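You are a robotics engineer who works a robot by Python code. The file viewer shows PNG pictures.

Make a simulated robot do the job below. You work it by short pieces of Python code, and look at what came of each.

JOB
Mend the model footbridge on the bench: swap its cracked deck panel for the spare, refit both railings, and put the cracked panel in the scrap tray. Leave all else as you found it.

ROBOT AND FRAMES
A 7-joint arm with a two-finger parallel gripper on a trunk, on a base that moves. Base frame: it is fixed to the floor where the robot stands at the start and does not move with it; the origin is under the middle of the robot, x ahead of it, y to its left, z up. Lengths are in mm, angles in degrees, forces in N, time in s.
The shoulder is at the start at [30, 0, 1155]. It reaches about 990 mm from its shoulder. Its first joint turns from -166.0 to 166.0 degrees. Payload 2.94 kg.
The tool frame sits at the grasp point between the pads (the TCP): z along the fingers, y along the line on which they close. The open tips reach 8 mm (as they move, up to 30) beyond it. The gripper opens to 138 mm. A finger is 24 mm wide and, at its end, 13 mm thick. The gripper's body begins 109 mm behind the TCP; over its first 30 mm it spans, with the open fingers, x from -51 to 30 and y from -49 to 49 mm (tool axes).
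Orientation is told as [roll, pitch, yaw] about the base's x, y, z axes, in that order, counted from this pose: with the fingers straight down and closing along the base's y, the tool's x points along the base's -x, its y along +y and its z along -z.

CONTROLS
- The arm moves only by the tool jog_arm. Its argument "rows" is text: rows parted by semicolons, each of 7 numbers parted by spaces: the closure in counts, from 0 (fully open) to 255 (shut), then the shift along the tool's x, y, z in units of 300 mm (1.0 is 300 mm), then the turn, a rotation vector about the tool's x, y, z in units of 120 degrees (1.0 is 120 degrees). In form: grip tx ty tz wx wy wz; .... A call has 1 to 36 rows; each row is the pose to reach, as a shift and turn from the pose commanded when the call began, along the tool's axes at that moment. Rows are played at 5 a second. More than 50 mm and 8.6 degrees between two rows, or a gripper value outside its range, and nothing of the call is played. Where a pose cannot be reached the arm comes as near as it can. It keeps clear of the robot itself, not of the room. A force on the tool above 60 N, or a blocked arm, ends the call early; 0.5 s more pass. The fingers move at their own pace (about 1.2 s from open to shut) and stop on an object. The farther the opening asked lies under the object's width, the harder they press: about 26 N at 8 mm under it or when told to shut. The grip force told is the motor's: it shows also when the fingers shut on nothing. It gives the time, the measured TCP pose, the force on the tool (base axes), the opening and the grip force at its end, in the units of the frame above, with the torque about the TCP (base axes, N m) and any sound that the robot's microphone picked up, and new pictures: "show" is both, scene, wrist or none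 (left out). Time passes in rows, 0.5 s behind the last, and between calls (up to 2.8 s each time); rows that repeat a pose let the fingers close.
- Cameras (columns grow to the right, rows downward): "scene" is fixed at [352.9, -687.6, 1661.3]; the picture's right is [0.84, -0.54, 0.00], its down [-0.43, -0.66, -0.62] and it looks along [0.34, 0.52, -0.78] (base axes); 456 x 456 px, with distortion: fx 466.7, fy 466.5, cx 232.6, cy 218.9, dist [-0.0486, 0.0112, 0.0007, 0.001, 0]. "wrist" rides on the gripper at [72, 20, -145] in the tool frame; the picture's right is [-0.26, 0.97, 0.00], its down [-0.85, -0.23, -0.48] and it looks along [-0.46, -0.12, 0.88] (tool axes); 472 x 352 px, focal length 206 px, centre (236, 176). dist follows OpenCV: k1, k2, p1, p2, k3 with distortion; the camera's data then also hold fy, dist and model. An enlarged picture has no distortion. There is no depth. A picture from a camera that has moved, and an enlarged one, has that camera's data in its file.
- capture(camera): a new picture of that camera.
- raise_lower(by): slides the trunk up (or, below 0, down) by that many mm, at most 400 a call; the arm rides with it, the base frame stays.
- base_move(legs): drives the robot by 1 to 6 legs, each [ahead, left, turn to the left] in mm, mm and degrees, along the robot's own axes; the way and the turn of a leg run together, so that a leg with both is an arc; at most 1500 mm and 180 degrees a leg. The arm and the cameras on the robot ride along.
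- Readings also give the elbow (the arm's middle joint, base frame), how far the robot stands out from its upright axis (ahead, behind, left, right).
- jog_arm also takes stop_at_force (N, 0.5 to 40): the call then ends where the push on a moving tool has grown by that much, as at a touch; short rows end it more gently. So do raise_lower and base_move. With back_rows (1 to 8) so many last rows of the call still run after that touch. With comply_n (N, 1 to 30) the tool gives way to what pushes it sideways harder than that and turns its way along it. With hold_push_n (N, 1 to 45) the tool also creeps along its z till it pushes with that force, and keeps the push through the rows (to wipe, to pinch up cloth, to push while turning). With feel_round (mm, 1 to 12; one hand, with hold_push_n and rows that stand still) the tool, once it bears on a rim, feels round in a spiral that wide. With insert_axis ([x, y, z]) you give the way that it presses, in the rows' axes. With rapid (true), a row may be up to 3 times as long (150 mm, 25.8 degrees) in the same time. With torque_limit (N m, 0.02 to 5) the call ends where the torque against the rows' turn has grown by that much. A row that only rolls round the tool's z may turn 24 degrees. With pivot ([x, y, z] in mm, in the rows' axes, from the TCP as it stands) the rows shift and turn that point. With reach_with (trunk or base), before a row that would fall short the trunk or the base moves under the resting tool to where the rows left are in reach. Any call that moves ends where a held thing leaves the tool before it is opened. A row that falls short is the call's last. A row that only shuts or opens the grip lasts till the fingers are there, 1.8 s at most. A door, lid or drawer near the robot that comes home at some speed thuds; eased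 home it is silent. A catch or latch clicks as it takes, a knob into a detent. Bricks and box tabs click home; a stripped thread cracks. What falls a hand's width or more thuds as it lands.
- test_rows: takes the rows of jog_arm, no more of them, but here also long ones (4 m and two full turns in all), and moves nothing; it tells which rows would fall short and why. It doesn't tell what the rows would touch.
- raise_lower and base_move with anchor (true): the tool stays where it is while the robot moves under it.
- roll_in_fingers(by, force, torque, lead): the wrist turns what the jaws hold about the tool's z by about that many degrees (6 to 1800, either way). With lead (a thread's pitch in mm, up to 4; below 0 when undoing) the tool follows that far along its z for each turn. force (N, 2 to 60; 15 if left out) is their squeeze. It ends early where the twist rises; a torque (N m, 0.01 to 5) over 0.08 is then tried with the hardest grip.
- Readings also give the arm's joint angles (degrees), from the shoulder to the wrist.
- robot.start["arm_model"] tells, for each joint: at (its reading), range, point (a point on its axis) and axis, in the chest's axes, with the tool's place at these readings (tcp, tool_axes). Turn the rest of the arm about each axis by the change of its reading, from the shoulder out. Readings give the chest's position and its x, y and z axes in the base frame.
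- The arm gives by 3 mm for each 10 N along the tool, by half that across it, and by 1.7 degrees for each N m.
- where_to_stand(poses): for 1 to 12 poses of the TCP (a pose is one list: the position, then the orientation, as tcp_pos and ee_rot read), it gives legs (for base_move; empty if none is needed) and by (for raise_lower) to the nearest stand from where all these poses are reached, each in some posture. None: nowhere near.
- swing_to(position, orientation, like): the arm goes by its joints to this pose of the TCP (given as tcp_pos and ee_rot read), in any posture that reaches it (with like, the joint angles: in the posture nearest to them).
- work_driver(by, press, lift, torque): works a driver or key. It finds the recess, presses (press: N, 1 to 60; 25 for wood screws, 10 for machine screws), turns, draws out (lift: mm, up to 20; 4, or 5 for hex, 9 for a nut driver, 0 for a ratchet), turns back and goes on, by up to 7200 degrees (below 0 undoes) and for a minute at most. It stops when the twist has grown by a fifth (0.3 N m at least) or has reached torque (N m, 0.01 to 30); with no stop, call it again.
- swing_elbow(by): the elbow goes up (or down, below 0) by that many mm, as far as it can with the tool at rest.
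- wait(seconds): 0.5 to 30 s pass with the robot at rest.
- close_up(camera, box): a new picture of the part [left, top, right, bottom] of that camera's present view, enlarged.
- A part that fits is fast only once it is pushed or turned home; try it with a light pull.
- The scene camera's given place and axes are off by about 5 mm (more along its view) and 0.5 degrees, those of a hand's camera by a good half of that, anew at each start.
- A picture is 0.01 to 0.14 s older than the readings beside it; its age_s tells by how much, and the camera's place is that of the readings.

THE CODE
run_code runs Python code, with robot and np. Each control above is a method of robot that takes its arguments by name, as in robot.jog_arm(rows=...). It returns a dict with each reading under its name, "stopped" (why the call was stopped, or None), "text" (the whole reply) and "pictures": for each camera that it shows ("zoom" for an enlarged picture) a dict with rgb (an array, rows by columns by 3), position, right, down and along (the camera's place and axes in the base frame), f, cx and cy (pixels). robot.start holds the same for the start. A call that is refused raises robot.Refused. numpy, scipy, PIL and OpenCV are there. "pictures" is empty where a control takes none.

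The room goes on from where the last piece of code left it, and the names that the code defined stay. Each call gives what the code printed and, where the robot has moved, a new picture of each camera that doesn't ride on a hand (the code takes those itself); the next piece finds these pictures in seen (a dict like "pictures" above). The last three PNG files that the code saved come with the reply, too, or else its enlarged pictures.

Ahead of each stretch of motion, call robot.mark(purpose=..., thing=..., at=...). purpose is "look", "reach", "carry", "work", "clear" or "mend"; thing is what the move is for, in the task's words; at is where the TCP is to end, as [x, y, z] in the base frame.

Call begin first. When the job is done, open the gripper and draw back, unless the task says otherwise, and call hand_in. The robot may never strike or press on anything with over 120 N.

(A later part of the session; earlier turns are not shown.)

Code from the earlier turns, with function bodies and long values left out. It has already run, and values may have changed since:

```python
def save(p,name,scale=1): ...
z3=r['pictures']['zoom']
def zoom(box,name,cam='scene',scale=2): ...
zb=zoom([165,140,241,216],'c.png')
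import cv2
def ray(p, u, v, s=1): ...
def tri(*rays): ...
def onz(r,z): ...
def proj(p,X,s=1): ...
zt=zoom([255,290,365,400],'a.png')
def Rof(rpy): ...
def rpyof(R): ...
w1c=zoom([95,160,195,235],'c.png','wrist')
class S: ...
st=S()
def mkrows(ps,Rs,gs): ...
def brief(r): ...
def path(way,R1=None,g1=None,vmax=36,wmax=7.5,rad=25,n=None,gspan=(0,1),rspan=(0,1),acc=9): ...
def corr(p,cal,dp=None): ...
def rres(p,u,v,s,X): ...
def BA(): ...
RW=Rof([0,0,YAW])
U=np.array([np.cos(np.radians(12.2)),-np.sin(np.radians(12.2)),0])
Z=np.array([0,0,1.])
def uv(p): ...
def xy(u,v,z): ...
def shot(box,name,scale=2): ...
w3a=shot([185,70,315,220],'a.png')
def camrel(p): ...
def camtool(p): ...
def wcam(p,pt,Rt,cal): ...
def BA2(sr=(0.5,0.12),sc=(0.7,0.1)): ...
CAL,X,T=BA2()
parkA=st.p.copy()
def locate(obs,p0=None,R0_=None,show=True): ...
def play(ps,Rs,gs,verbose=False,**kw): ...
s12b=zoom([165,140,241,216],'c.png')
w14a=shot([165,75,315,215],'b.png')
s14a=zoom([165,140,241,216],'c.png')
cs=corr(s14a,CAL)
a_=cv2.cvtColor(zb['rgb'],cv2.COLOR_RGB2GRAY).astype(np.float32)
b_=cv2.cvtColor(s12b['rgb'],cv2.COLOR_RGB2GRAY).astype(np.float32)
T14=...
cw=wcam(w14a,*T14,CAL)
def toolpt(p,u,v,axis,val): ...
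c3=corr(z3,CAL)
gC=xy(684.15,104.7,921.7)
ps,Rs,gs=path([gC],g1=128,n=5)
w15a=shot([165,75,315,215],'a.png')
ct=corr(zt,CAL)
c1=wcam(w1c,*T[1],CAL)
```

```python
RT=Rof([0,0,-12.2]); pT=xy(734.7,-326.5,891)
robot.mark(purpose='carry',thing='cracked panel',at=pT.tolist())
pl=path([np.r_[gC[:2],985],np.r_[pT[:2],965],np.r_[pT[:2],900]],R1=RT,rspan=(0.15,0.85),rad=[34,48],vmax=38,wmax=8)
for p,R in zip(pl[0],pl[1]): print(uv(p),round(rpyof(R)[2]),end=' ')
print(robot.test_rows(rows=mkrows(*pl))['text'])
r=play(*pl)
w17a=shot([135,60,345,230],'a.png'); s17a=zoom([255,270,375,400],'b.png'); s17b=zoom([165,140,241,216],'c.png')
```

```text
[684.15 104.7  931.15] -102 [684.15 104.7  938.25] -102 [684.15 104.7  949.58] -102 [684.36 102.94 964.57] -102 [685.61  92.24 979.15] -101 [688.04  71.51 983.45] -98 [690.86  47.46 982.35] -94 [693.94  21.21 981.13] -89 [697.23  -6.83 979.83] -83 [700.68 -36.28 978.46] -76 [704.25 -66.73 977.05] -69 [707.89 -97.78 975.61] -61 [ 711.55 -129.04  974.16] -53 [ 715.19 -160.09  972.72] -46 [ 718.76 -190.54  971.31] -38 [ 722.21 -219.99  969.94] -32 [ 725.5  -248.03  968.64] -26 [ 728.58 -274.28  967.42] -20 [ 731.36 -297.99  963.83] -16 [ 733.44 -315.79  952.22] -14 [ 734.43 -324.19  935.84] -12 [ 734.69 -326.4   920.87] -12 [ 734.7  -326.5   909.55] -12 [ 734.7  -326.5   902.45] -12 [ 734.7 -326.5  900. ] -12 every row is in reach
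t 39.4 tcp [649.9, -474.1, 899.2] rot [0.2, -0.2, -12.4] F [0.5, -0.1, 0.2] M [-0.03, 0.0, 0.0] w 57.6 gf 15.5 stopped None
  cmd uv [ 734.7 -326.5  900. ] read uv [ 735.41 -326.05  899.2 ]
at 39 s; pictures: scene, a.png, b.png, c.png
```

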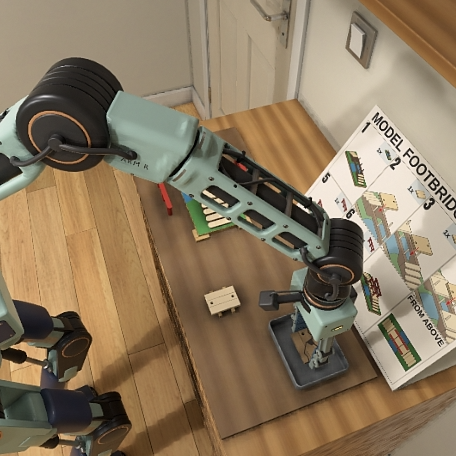

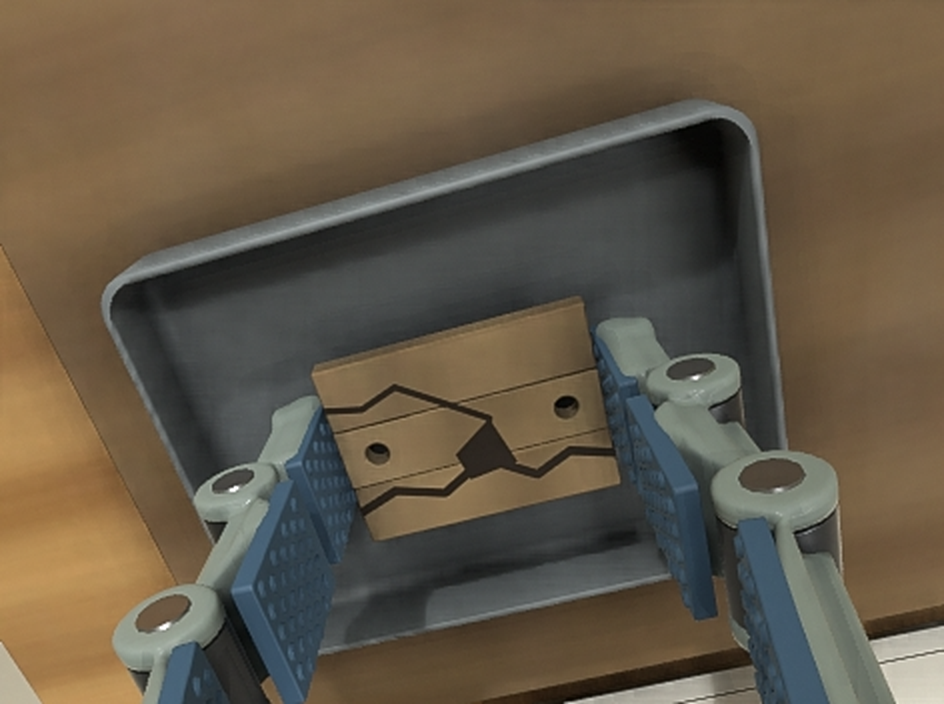

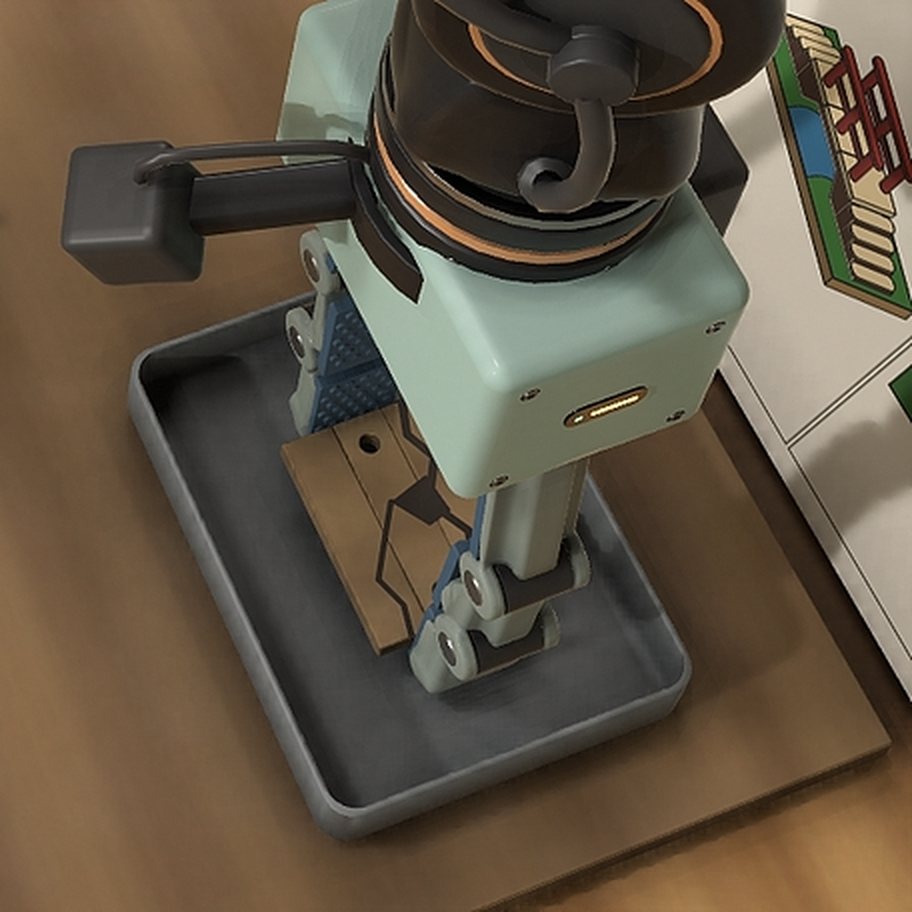

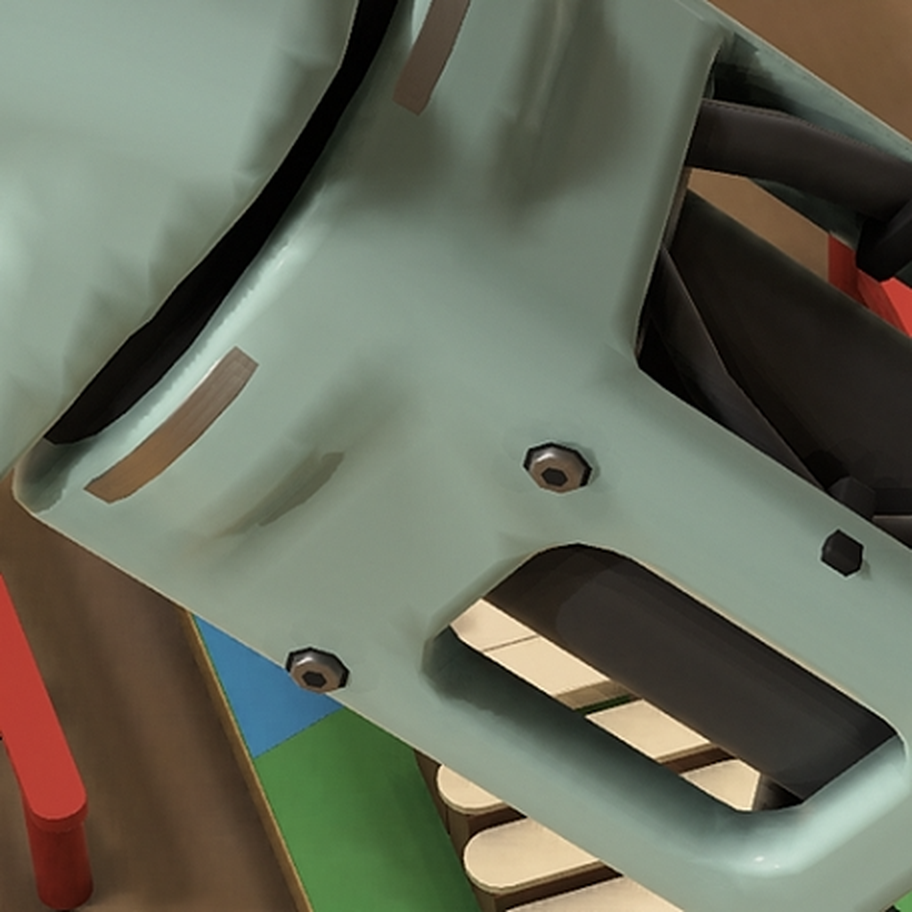

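```python
zs_=[897.5,895.5,894,892.5,891,889.5,888,886.5]
r=play([np.r_[pT[:2],z] for z in zs_],[RT]*len(zs_),[160]*len(zs_),stop_at_force=2.5)
w18a=shot([135,60,345,230],'a.png'); s18a=zoom([265,300,355,390],'b.png')
```

```text
t 41.0 tcp [648.8, -473.7, 894.3] rot [0.1, -0.2, -12.4] F [-0.4, -0.1, 0.2] M [-0.01, 0.03, 0.03] w 57.6 gf 16.0 stopped stopped in row 6: the force on the tool changed by as much as was asked; the commanded pose now lies on the row's line, as far along as the tool got
  cmd uv [ 734.7 -326.5  893.8] read uv [ 734.25 -325.89  894.3 ]
at 41 s; pictures: scene, a.png, b.png
```

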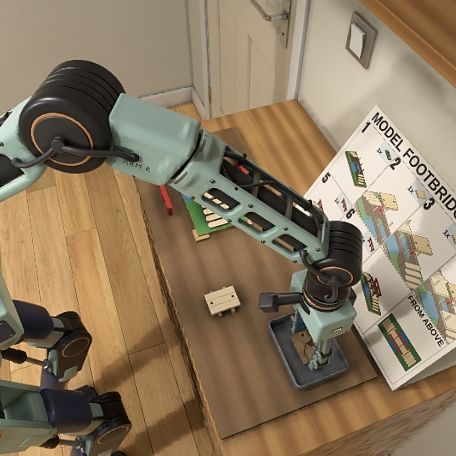

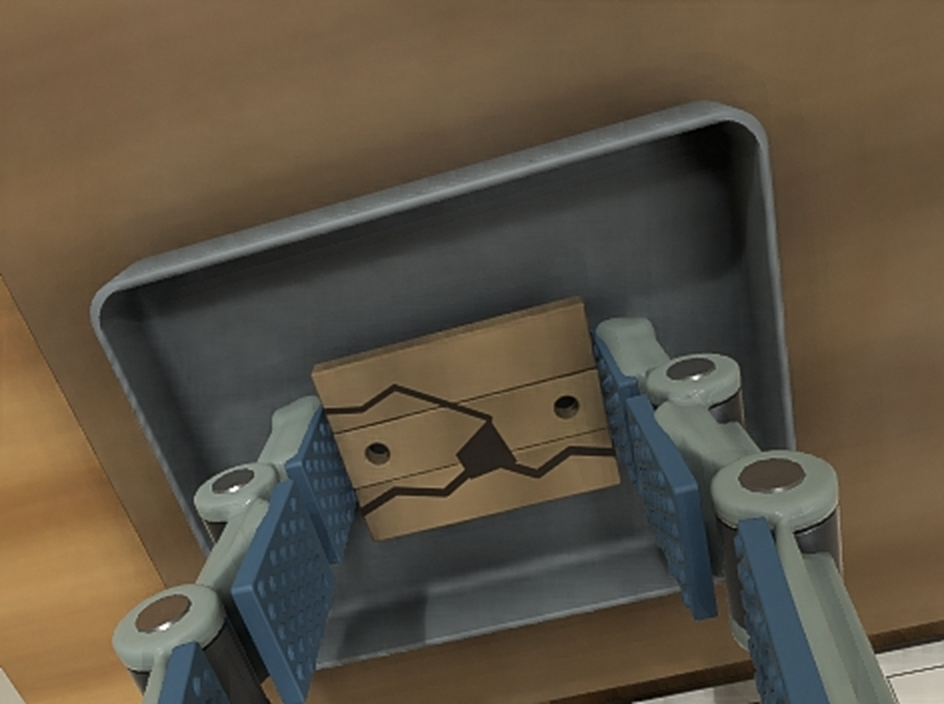

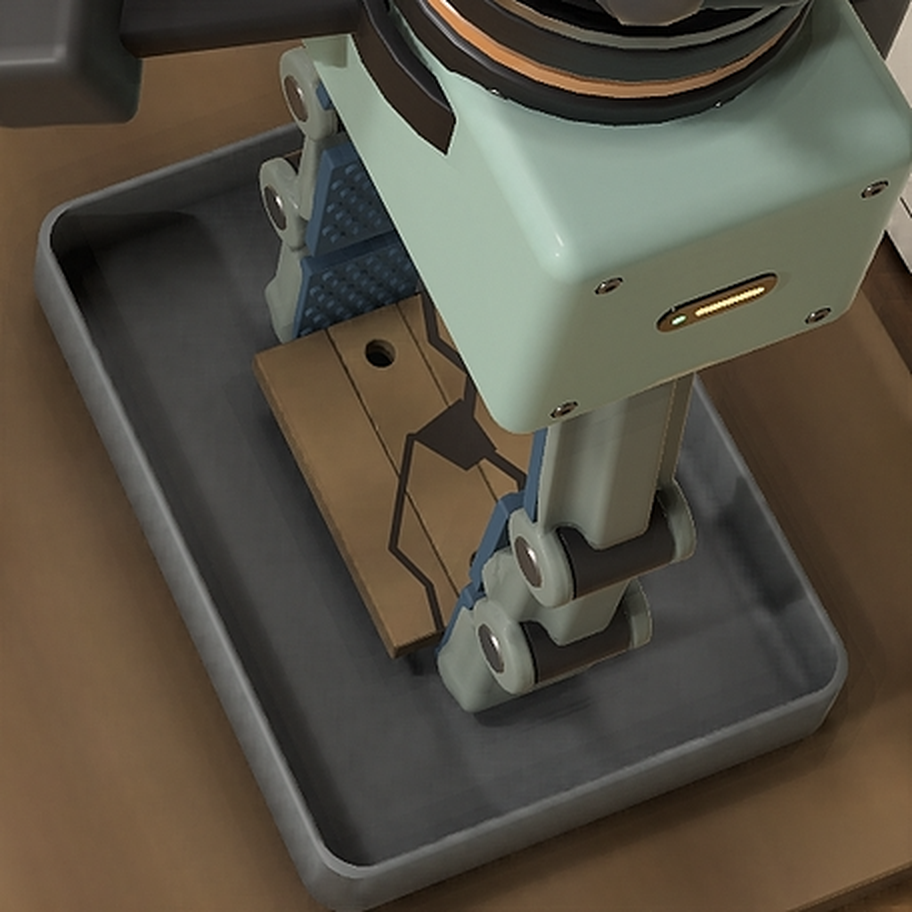

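```python
robot.mark(purpose='clear',thing='cracked panel',at=(st.p+35*Z).tolist())
r=play([st.p]*2,[RT]*2,[144,128])
w19a=shot([135,60,345,230],'a.png')
gS=xy(624.3,-185.9,893.3)
robot.mark(purpose='reach',thing='spare panel',at=gS.tolist())
pl=path([np.r_[pT[:2],955],np.r_[gS[:2],955],np.r_[gS[:2],914]],R1=RW,g1=122,gspan=(0.3,0.7),rspan=(0.17,0.95),rad=[32,36],vmax=36,wmax=8.3)
for p,R in zip(pl[0],pl[1]): print(uv(p),round(rpyof(R)[2]),end=' ')
print(robot.test_rows(rows=mkrows(*pl))['text'])
r=play(*pl)
w20a=shot([165,75,315,215],'b.png'); s20a=zoom([185,255,355,395],'c.png')
```

```text
t 41.8 tcp [648.8, -473.7, 894.2] rot [0.1, -0.2, -12.4] F [0.0, 0.1, 0.2] M [0.02, 0.03, -0.02] w 68.6 gf 0.0 stopped None
  > mean force: [0.05, -0.37, 0.2]
  cmd uv [ 734.7 -326.5  893.8] read uv [ 734.25 -325.89  894.2 ]
[ 734.7  -326.5   895.48] -12 [ 734.7  -326.5   900.31] -12 [ 734.7  -326.5   907.94] -12 [ 734.7  -326.5   918.06] -12 [ 734.39 -326.11  930.31] -14 [ 731.52 -322.45  943.47] -18 [ 724.01 -312.89  952.76] -22 [ 713.83 -299.92  955.  ] -28 [ 702.98 -286.11  955.  ] -35 [ 691.83 -271.9   955.  ] -43 [ 680.58 -257.57  955.  ] -51 [ 669.42 -243.37  955.  ] -59 [ 658.58 -229.56  955.  ] -67 [ 648.24 -216.4   955.  ] -75 [ 638.69 -204.23  953.6 ] -83 [ 630.93 -194.34  947.54] -89 [ 626.43 -188.61  937.81] -94 [ 624.73 -186.44  928.11] -99 [ 624.33 -185.93  920.51] -101 [ 624.3  -185.9   915.68] -102 [ 624.3 -185.9  914. ] -102 every row is in reach
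t 46.4 tcp [569.5, -314.4, 914.4] rot [-0.2, -0.1, -102.3] F [0.9, -0.2, -0.8] M [0.0, 0.0, -0.03] w 71.9 gf 0.1 stopped None
  cmd uv [ 624.3 -185.9  914. ] read uv [ 623.08 -186.95  914.4 ]
at 46 s; pictures: scene, a.png, b.png, c.png
```

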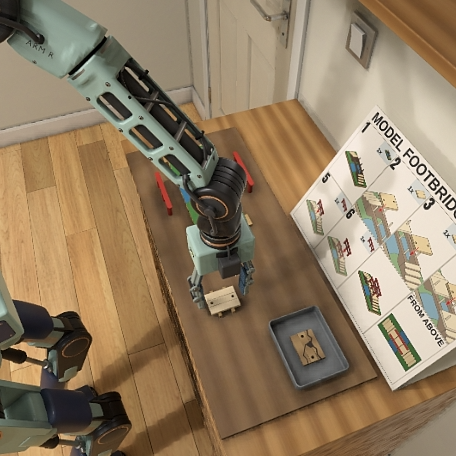

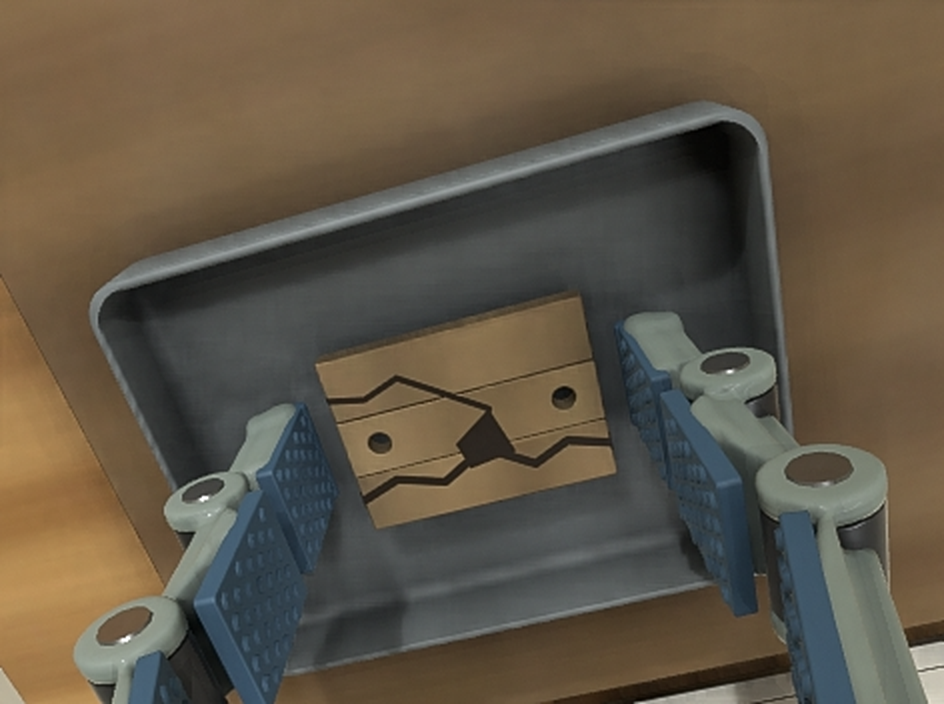

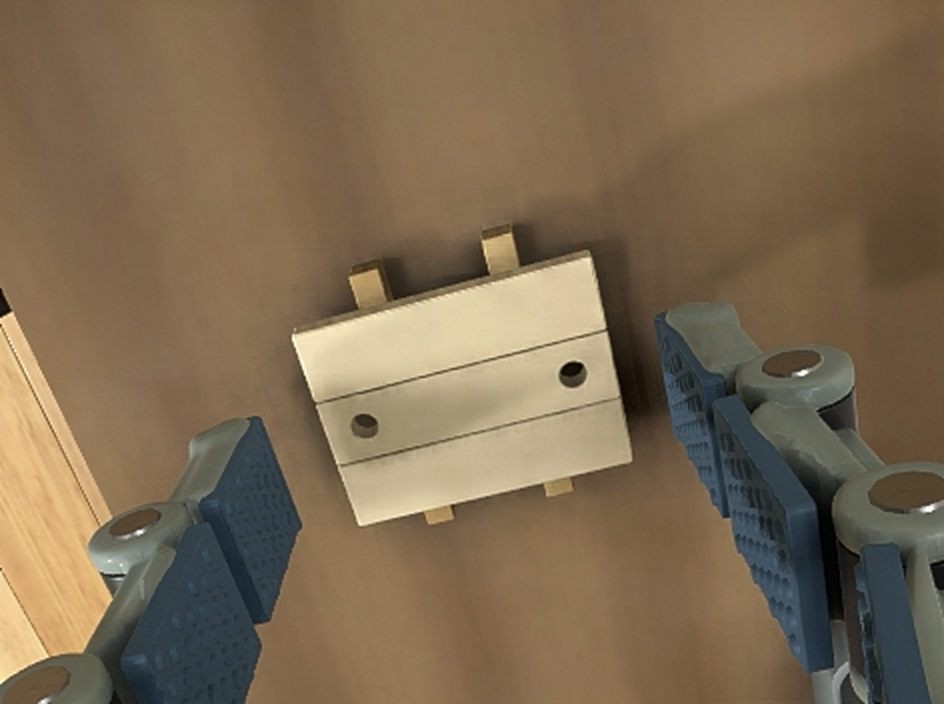

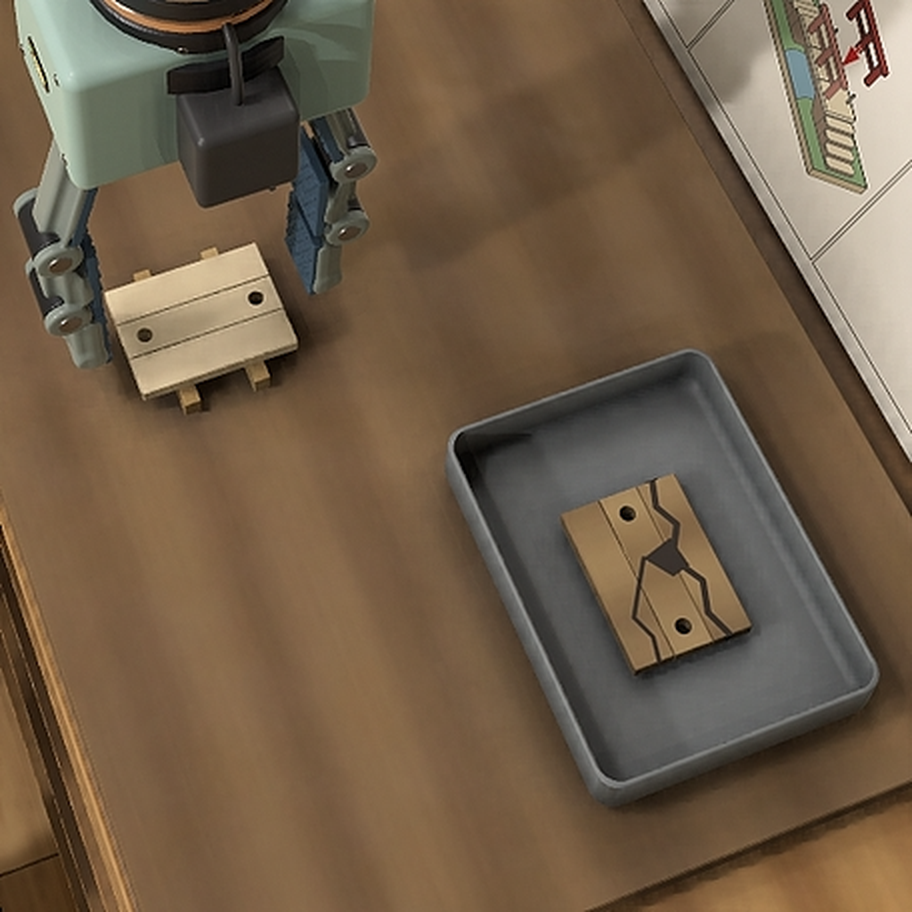

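```python
T20=locate([('h1',w20a,364.5,426),('h2',w20a,572.5,374.5),('s-+',w20a,292,335),('s++',w20a,591,256),('s+-',w20a,632,462),('s--',w20a,359,526)])
for a in [(364.5,426),(572.5,374.5),(292,335),(591,256),(632,462),(359,526)]: print(toolpt(w20a,*a,2,T20[0][2]-872.3))
print('cracked in hand',toolpt(w18a,377,453,2,20.9),toolpt(w18a,566.5,406.5,2,20.9))
```

```text
tool uv [ 624.68 -185.7   913.89] [   0.01    0.04 -102.21] minus cmd [ 0.38  0.2  -0.11]  tip-centre [ 624.68 -185.68  883.89] res [0.16 0.06 0.34 0.21 0.17 0.06]
[ -0.16 -21.38  41.59]
[-0.22 20.7  41.59]
[ 21.37 -29.07  41.59]
[21.45 28.7  41.59]
[-21.73  28.45  41.59]
[-21.58 -29.26  41.59]
cracked in hand [ -0.61 -21.44  20.9 ] [-0.52 20.99 20.9 ]
at 46 s; pictures: none, as the robot has not moved
```

```python
gS=xy(624.05,-186.05,893.4)
robot.mark(purpose='reach',thing='spare panel',at=gS.tolist())
ps,Rs,gs=path([gS],g1=128,n=5)
r=play(ps+[gS]*3,Rs+[RW]*3,gs+[145,162,162])
w21a=shot([165,75,315,215],'a.png'); s21a=zoom([185,255,261,331],'b.png')
```

```text
t 48.9 tcp [571.1, -313.9, 894.0] rot [-0.2, -0.1, -102.2] F [-0.8, 0.4, 0.8] M [0.04, 0.02, 0.02] w 57.2 gf 20.8 stopped None
  > mean force: [-0.04, 0.04, 0.29]
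  cmd uv [ 624.05 -186.05  893.4 ] read uv [ 624.54 -186.12  894.  ]
at 49 s; pictures: scene, a.png, b.png
```

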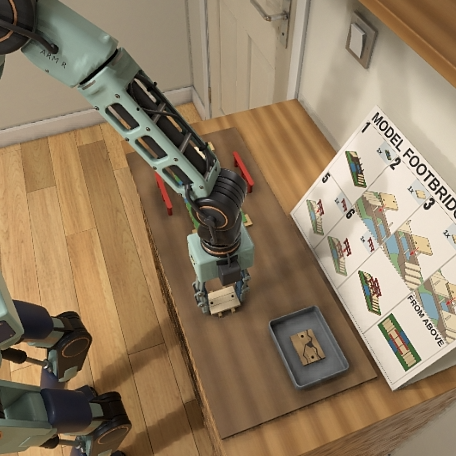

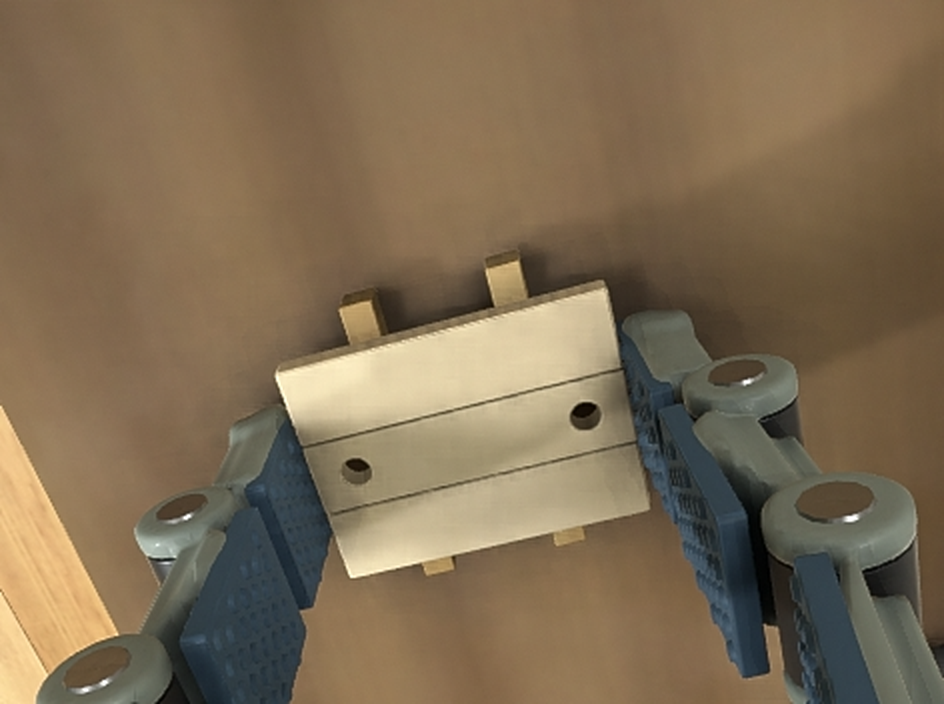

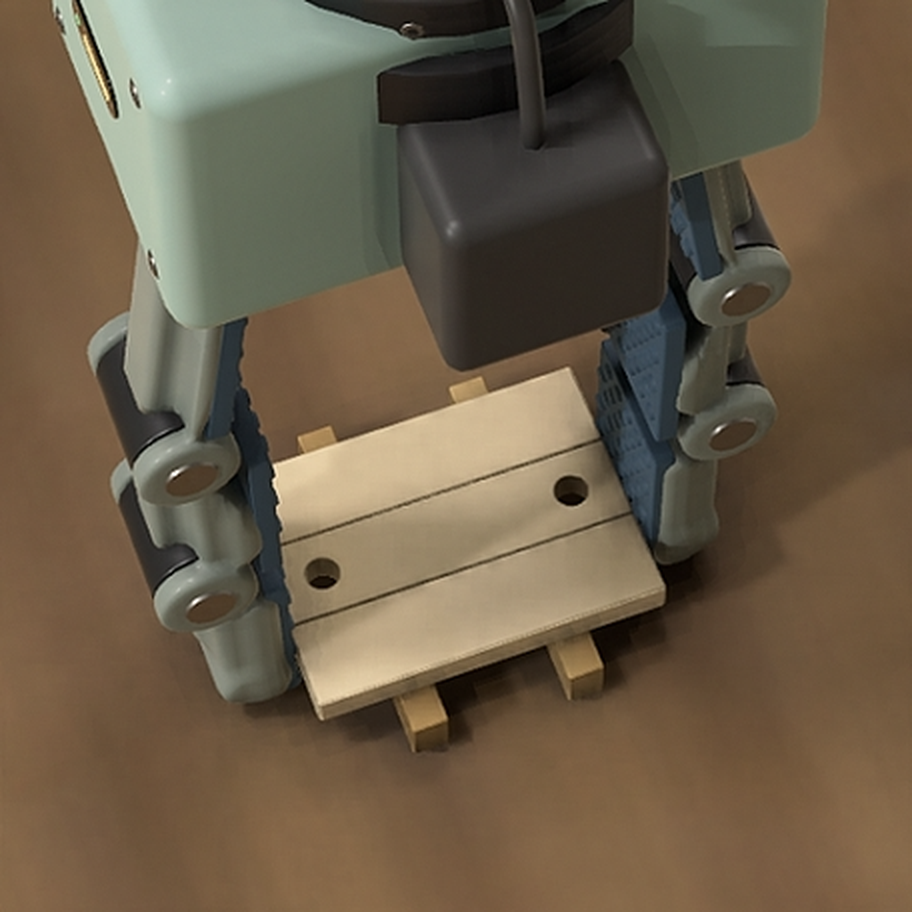

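```python
hs=[toolpt(w21a,356.5,471,2,21.1),toolpt(w21a,585,416,2,21.1)]; print(hs)
hc=(hs[0]+hs[1])/2
pegc=(X['PA0']+X['PB0'])/2; print(uv(pegc))
tgt=xy(684.1,104.8,0)-RW@np.r_[hc[:2],0]; tgt[2]=921.7; print(uv(tgt))
robot.mark(purpose='carry',thing='spare panel',at=tgt.tolist())
pl=path([np.r_[gS[:2],975],np.r_[tgt[:2],980],np.r_[tgt[:2],948]],rad=[60,28],vmax=36)
for p in pl[0]: print(uv(p),end=' ')
r=play(*pl)
w22a=shot([165,75,315,215],'a.png'); s22a=zoom([165,140,241,216],'b.png'); s22b=zoom([185,255,261,331],'c.png')
```

```text
[array([ -0.04, -21.27,  21.1 ]), array([-0.17, 20.8 , 21.1 ])]
[684.16 104.86 917.62]
[684.34 104.9  921.7 ]
[ 624.05 -186.05  897.64] [ 624.05 -186.05  909.63] [ 624.22 -185.21  928.23] [ 625.69 -178.12  951.12] [ 629.94 -157.62  969.89] [ 636.25 -127.17  976.01] [643.17 -93.76 976.59] [650.32 -59.26 977.18] [657.47 -24.76 977.77] [664.39   8.65 978.35] [670.87  39.9  978.88] [676.67  67.89 979.36] [681.52  91.29 977.3 ] [683.99 103.22 964.06] [684.34 104.9  952.24] [684.34 104.9  948.  ] t 52.4 tcp [690.3, -41.1, 947.1] rot [0.1, 0.2, -102.3] F [0.0, -0.4, 0.2] M [0.01, -0.02, 0.02] w 57.2 gf 20.4 stopped None
  cmd uv [684.34 104.9  948.  ] read uv [683.4  105.71 947.1 ]
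at 52 s; pictures: scene, a.png, b.png, c.png
```

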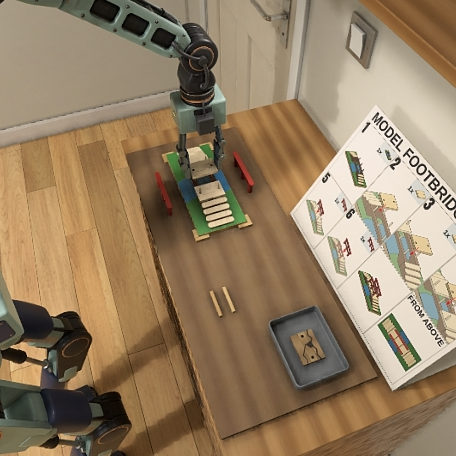

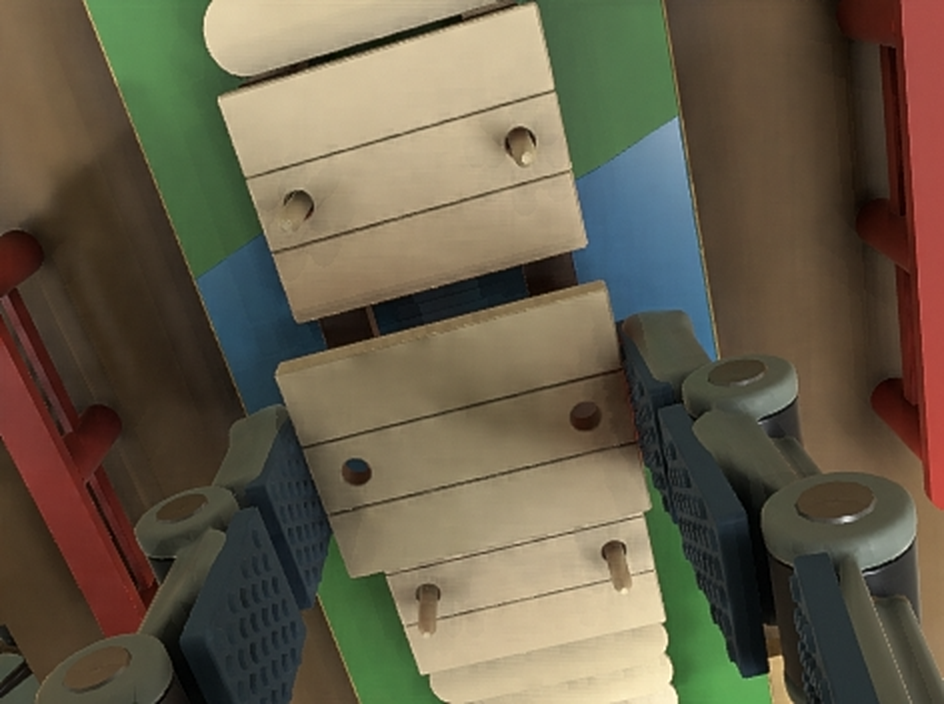

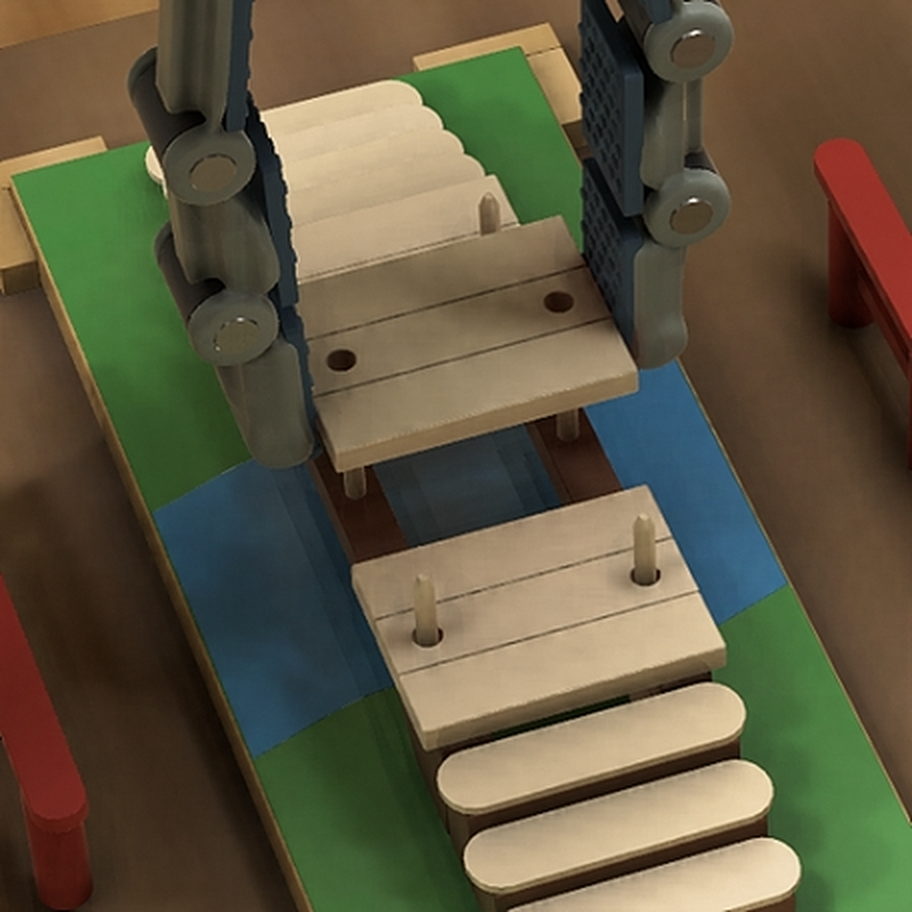

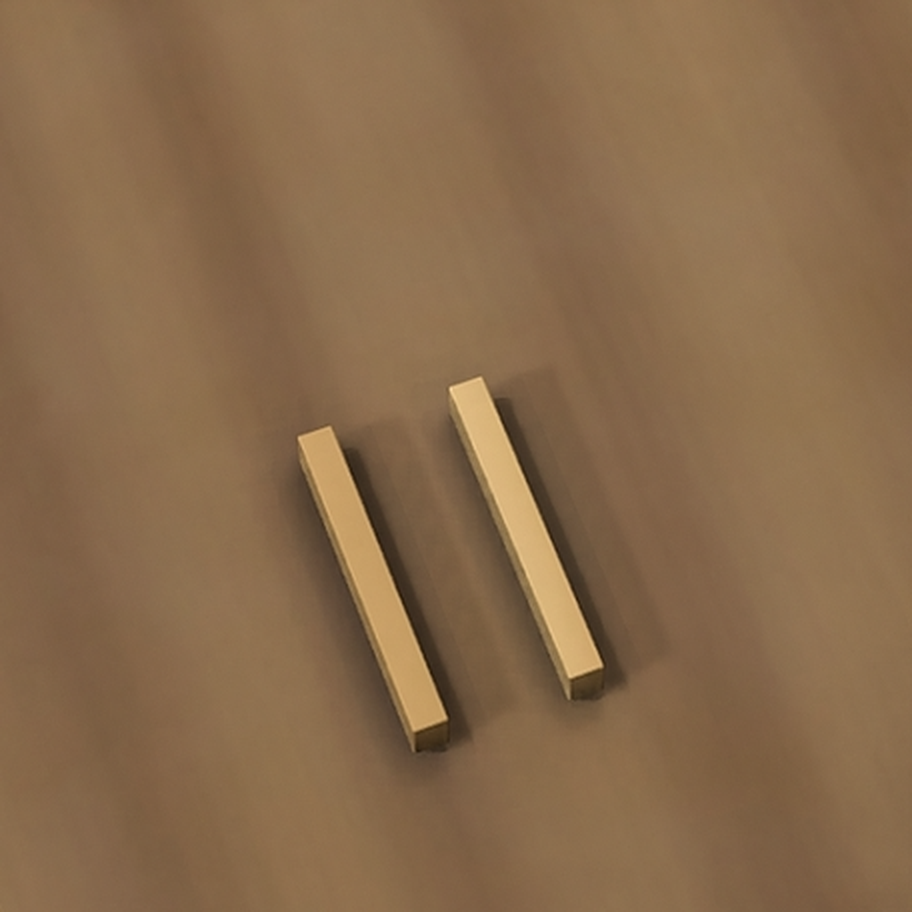

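```python
T22=locate([('d-+',w22a,218,98),('riv-+',w22a,196,279),('riv++',w22a,677,117),('d+-',w22a,665,622),('d--',w22a,421,675),('PA+',w22a,287,226),('PB+',w22a,527,158),('PA-',w22a,427,631),('PB-',w22a,624,587)])
cw=wcam(w22a,*T22,CAL); cs=corr(s22a,CAL)
for a,b in [((356.5,471.5),(341,359.5)),((585,416),(558.5,301))]:
    Xp,e=tri(ray(cw,*a,2),ray(cs,*b,2)); print('hole',uv(Xp),e)
print('from grip',[uv(T22[0]+T22[1]@h) for h in hs])
print('pegs',uv(X['PA0']),uv(X['PB0']))
print('gap +v side',uv(onz(ray(cw,297,322,2),900.75)),uv(onz(ray(cw,587,246,2),900.75)))
print('gap -v side',uv(onz(ray(cs,352,567,2),900.75)),uv(onz(ray(cs,647,485,2),900.75)),uv(onz(ray(cw,643,517,2),900.75)))
print('panel corners',[uv(T22[0]+T22[1]@toolpt(w22a,*a,2,21.1)) for a in [(275,376),(607,289),(650,510),(350,577)]])
```

```text
tool uv [683.97 105.7  949.42] [   0.06    0.13 -102.3 ] minus cmd [-0.36  0.79  1.42]  tip-centre [684.   105.76 919.42] res [0.1  0.4  0.22 0.31 0.28 0.1  0.16 0.22 0.06]
hole [662.86 106.07 929.22] [0.05, 0.05]
hole [704.77 106.06 929.53] [0.01, 0.01]
from grip [array([662.72, 105.74, 928.3 ]), array([704.79, 105.53, 928.34])]
pegs [663.35 104.86 917.48] [704.98 104.87 917.75]
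gap +v side [655.08 127.45 900.75] [712.86 127.21 900.75]
gap -v side [655.36  81.97 900.75] [712.99  82.34 900.75] [712.77  66.81 900.75]
panel corners [array([654.68, 126.82, 928.34]), array([712.91, 126.93, 928.4 ]), array([712.58,  83.96, 928.3 ]), array([654.68,  84.53, 928.24])]
at 52 s; pictures: none, as the robot has not moved
```

```python
q=xy(684.65,103.9,0)
zs_=[946,944,942,940,937,933,929]
r=play([np.r_[q[:2],z] for z in zs_],[RW]*len(zs_),[162]*len(zs_),stop_at_force=3)
w23a=shot([165,75,315,215],'a.png'); s23a=zoom([165,140,241,216],'b.png')
```

```text
t 54.2 tcp [691.2, -42.3, 930.6] rot [0.2, 0.2, -102.3] F [-0.1, 0.1, 0.1] M [0.01, 0.0, 0.02] w 57.2 gf 20.2 stopped None
  cmd uv [684.65 103.9  929.  ] read uv [684.53 104.72 930.6 ]
at 54 s; pictures: scene, a.png, b.png
```

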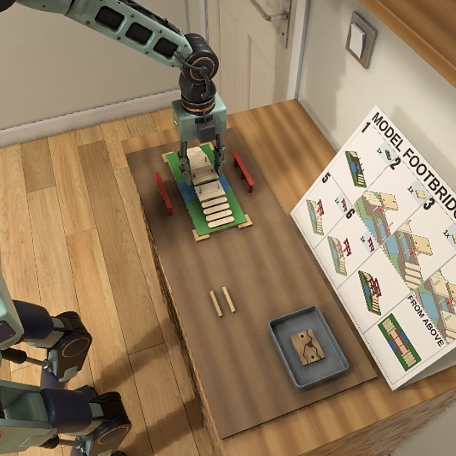

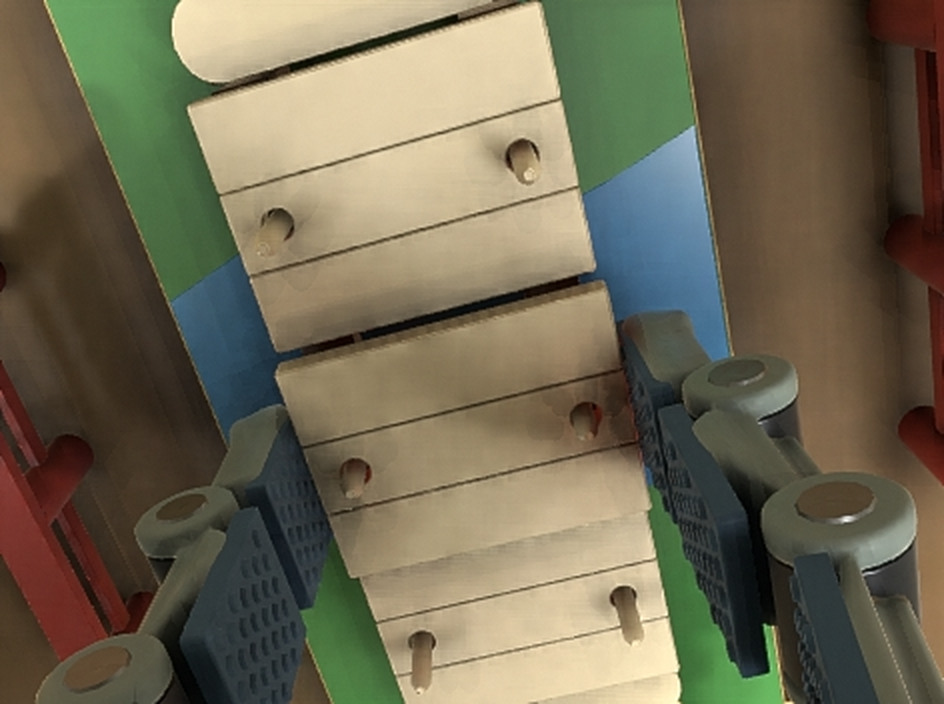

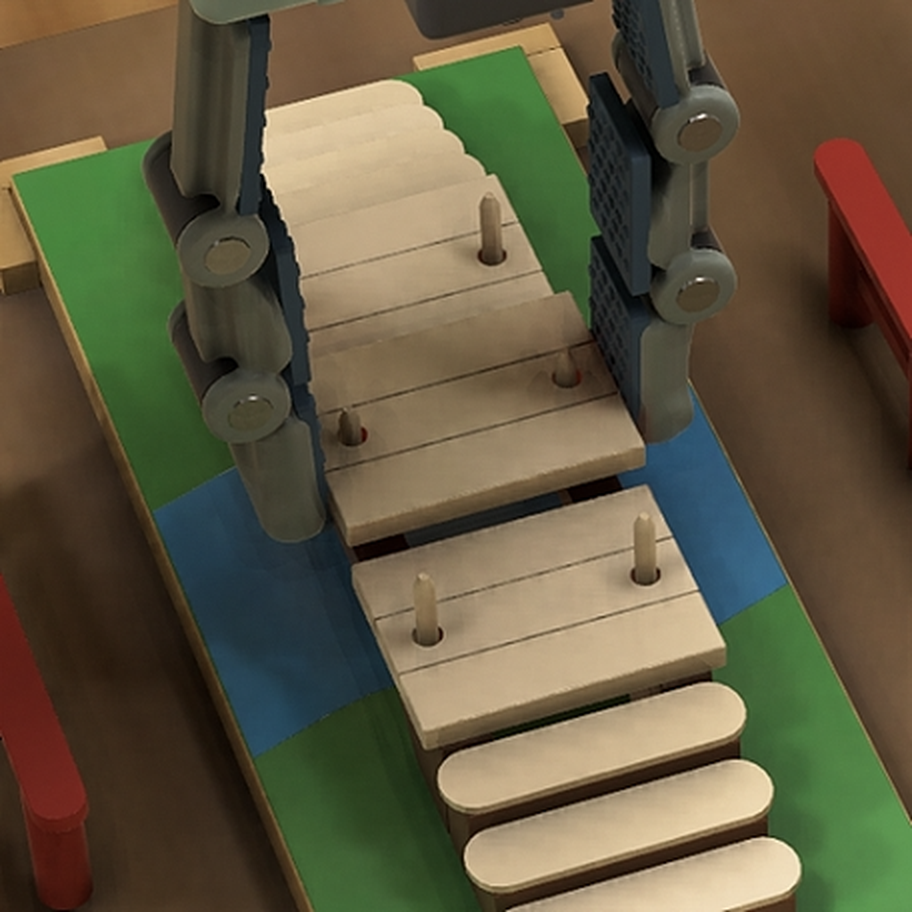

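```python
q=xy(684.35,103.9,0)
zs_=[927,925,923.5,922,920.5,919,917.5,916]
r=play([np.r_[q[:2],z] for z in zs_],[RW]*len(zs_),[162]*len(zs_),stop_at_force=4)
w24a=shot([165,75,315,215],'a.png'); s24a=zoom([165,140,241,216],'b.png')
```

```text
t 56.3 tcp [689.8, -41.8, 920.7] rot [0.1, 0.2, -102.3] F [0.6, 0.1, 0.0] M [-0.01, 0.03, 0.0] w 57.2 gf 20.0 stopped stopped in row 8: the force on the tool changed by as much as was asked; the commanded pose now lies on the row's line, as far along as the tool got
  cmd uv [684.35 103.9  920.2 ] read uv [683.05 104.92 920.7 ]
at 56 s; pictures: scene, a.png, b.png
```

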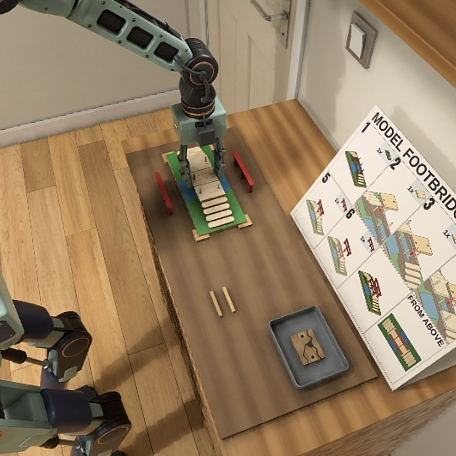

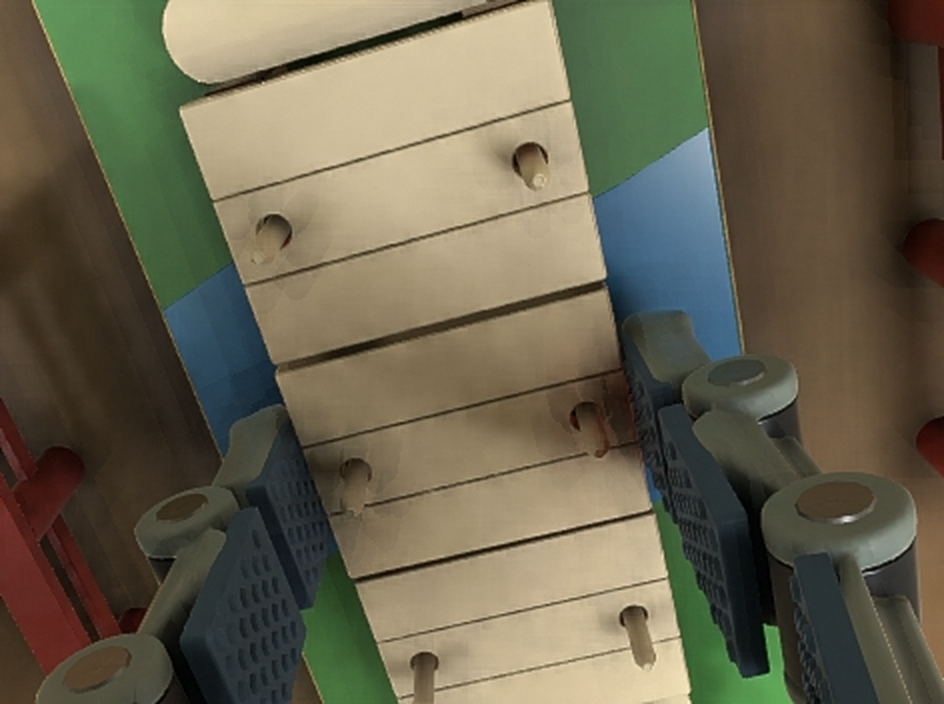

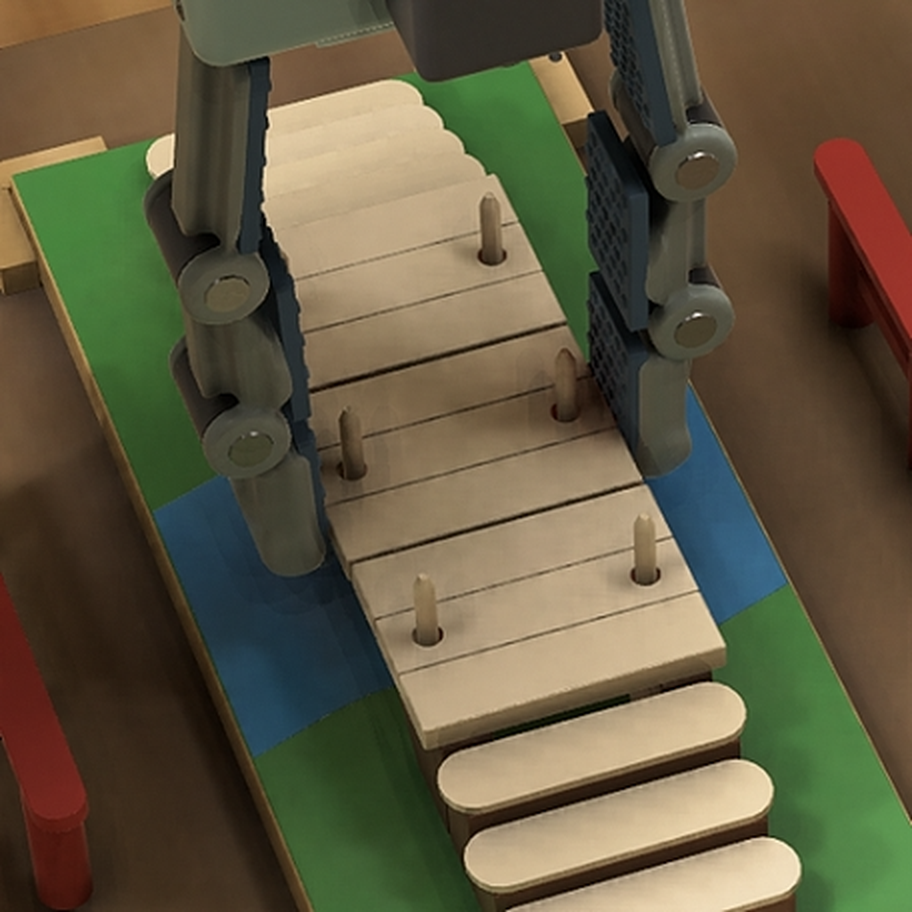

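```python
robot.mark(purpose='clear',thing='spare panel',at=(st.p+35*Z).tolist())
r=play([st.p]*2,[RW]*2,[144,128])
robot.mark(purpose='reach',thing='near railing',at=parkA.tolist())
pl=path([np.r_[st.p[:2],975],np.r_[parkA[:2],975],np.r_[parkA[:2],930]],g1=212,gspan=(0.3,0.8),rad=[26,36],vmax=28)
for p,g in zip(pl[0],pl[2]): print(uv(p),round(g),end=' ')
r=play(*pl)
w25a=shot([185,70,345,220],'a.png'); s25a=zoom([140,140,240,240],'b.png'); s25b=zoom([165,140,241,216],'c.png')
```

```text
t 57.0 tcp [689.7, -41.8, 920.6] rot [0.1, 0.2, -102.3] F [-0.3, 0.3, 0.0] M [0.01, -0.01, 0.0] w 68.5 gf 0.0 stopped None
  > mean force: [-0.03, -0.02, 0.06]
  cmd uv [684.35 103.9  920.2 ] read uv [682.96 104.89 920.6 ]
[684.35 103.9  924.18] 128 [684.35 103.9  935.08] 128 [684.29 103.9  951.38] 128 [676.79 103.97 969.45] 139 [655.57 104.15 975.  ] 154 [632.35 104.35 975.  ] 169 [610.14 104.55 972.69] 185 [594.77 104.68 960.41] 200 [590.29 104.72 944.87] 212 [590.   104.72 933.98] 212 [590.   104.72 930.  ] 212 t 59.7 tcp [598.6, -22.3, 931.4] rot [0.2, -0.3, -102.4] F [0.9, -0.1, -0.8] M [0.01, 0.01, 0.01] w 22.9 gf 0.1 stopped None
  cmd uv [590.   104.72 930.  ] read uv [589.79 104.7  931.4 ]
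at 60 s; pictures: scene, a.png, b.png, c.png
```

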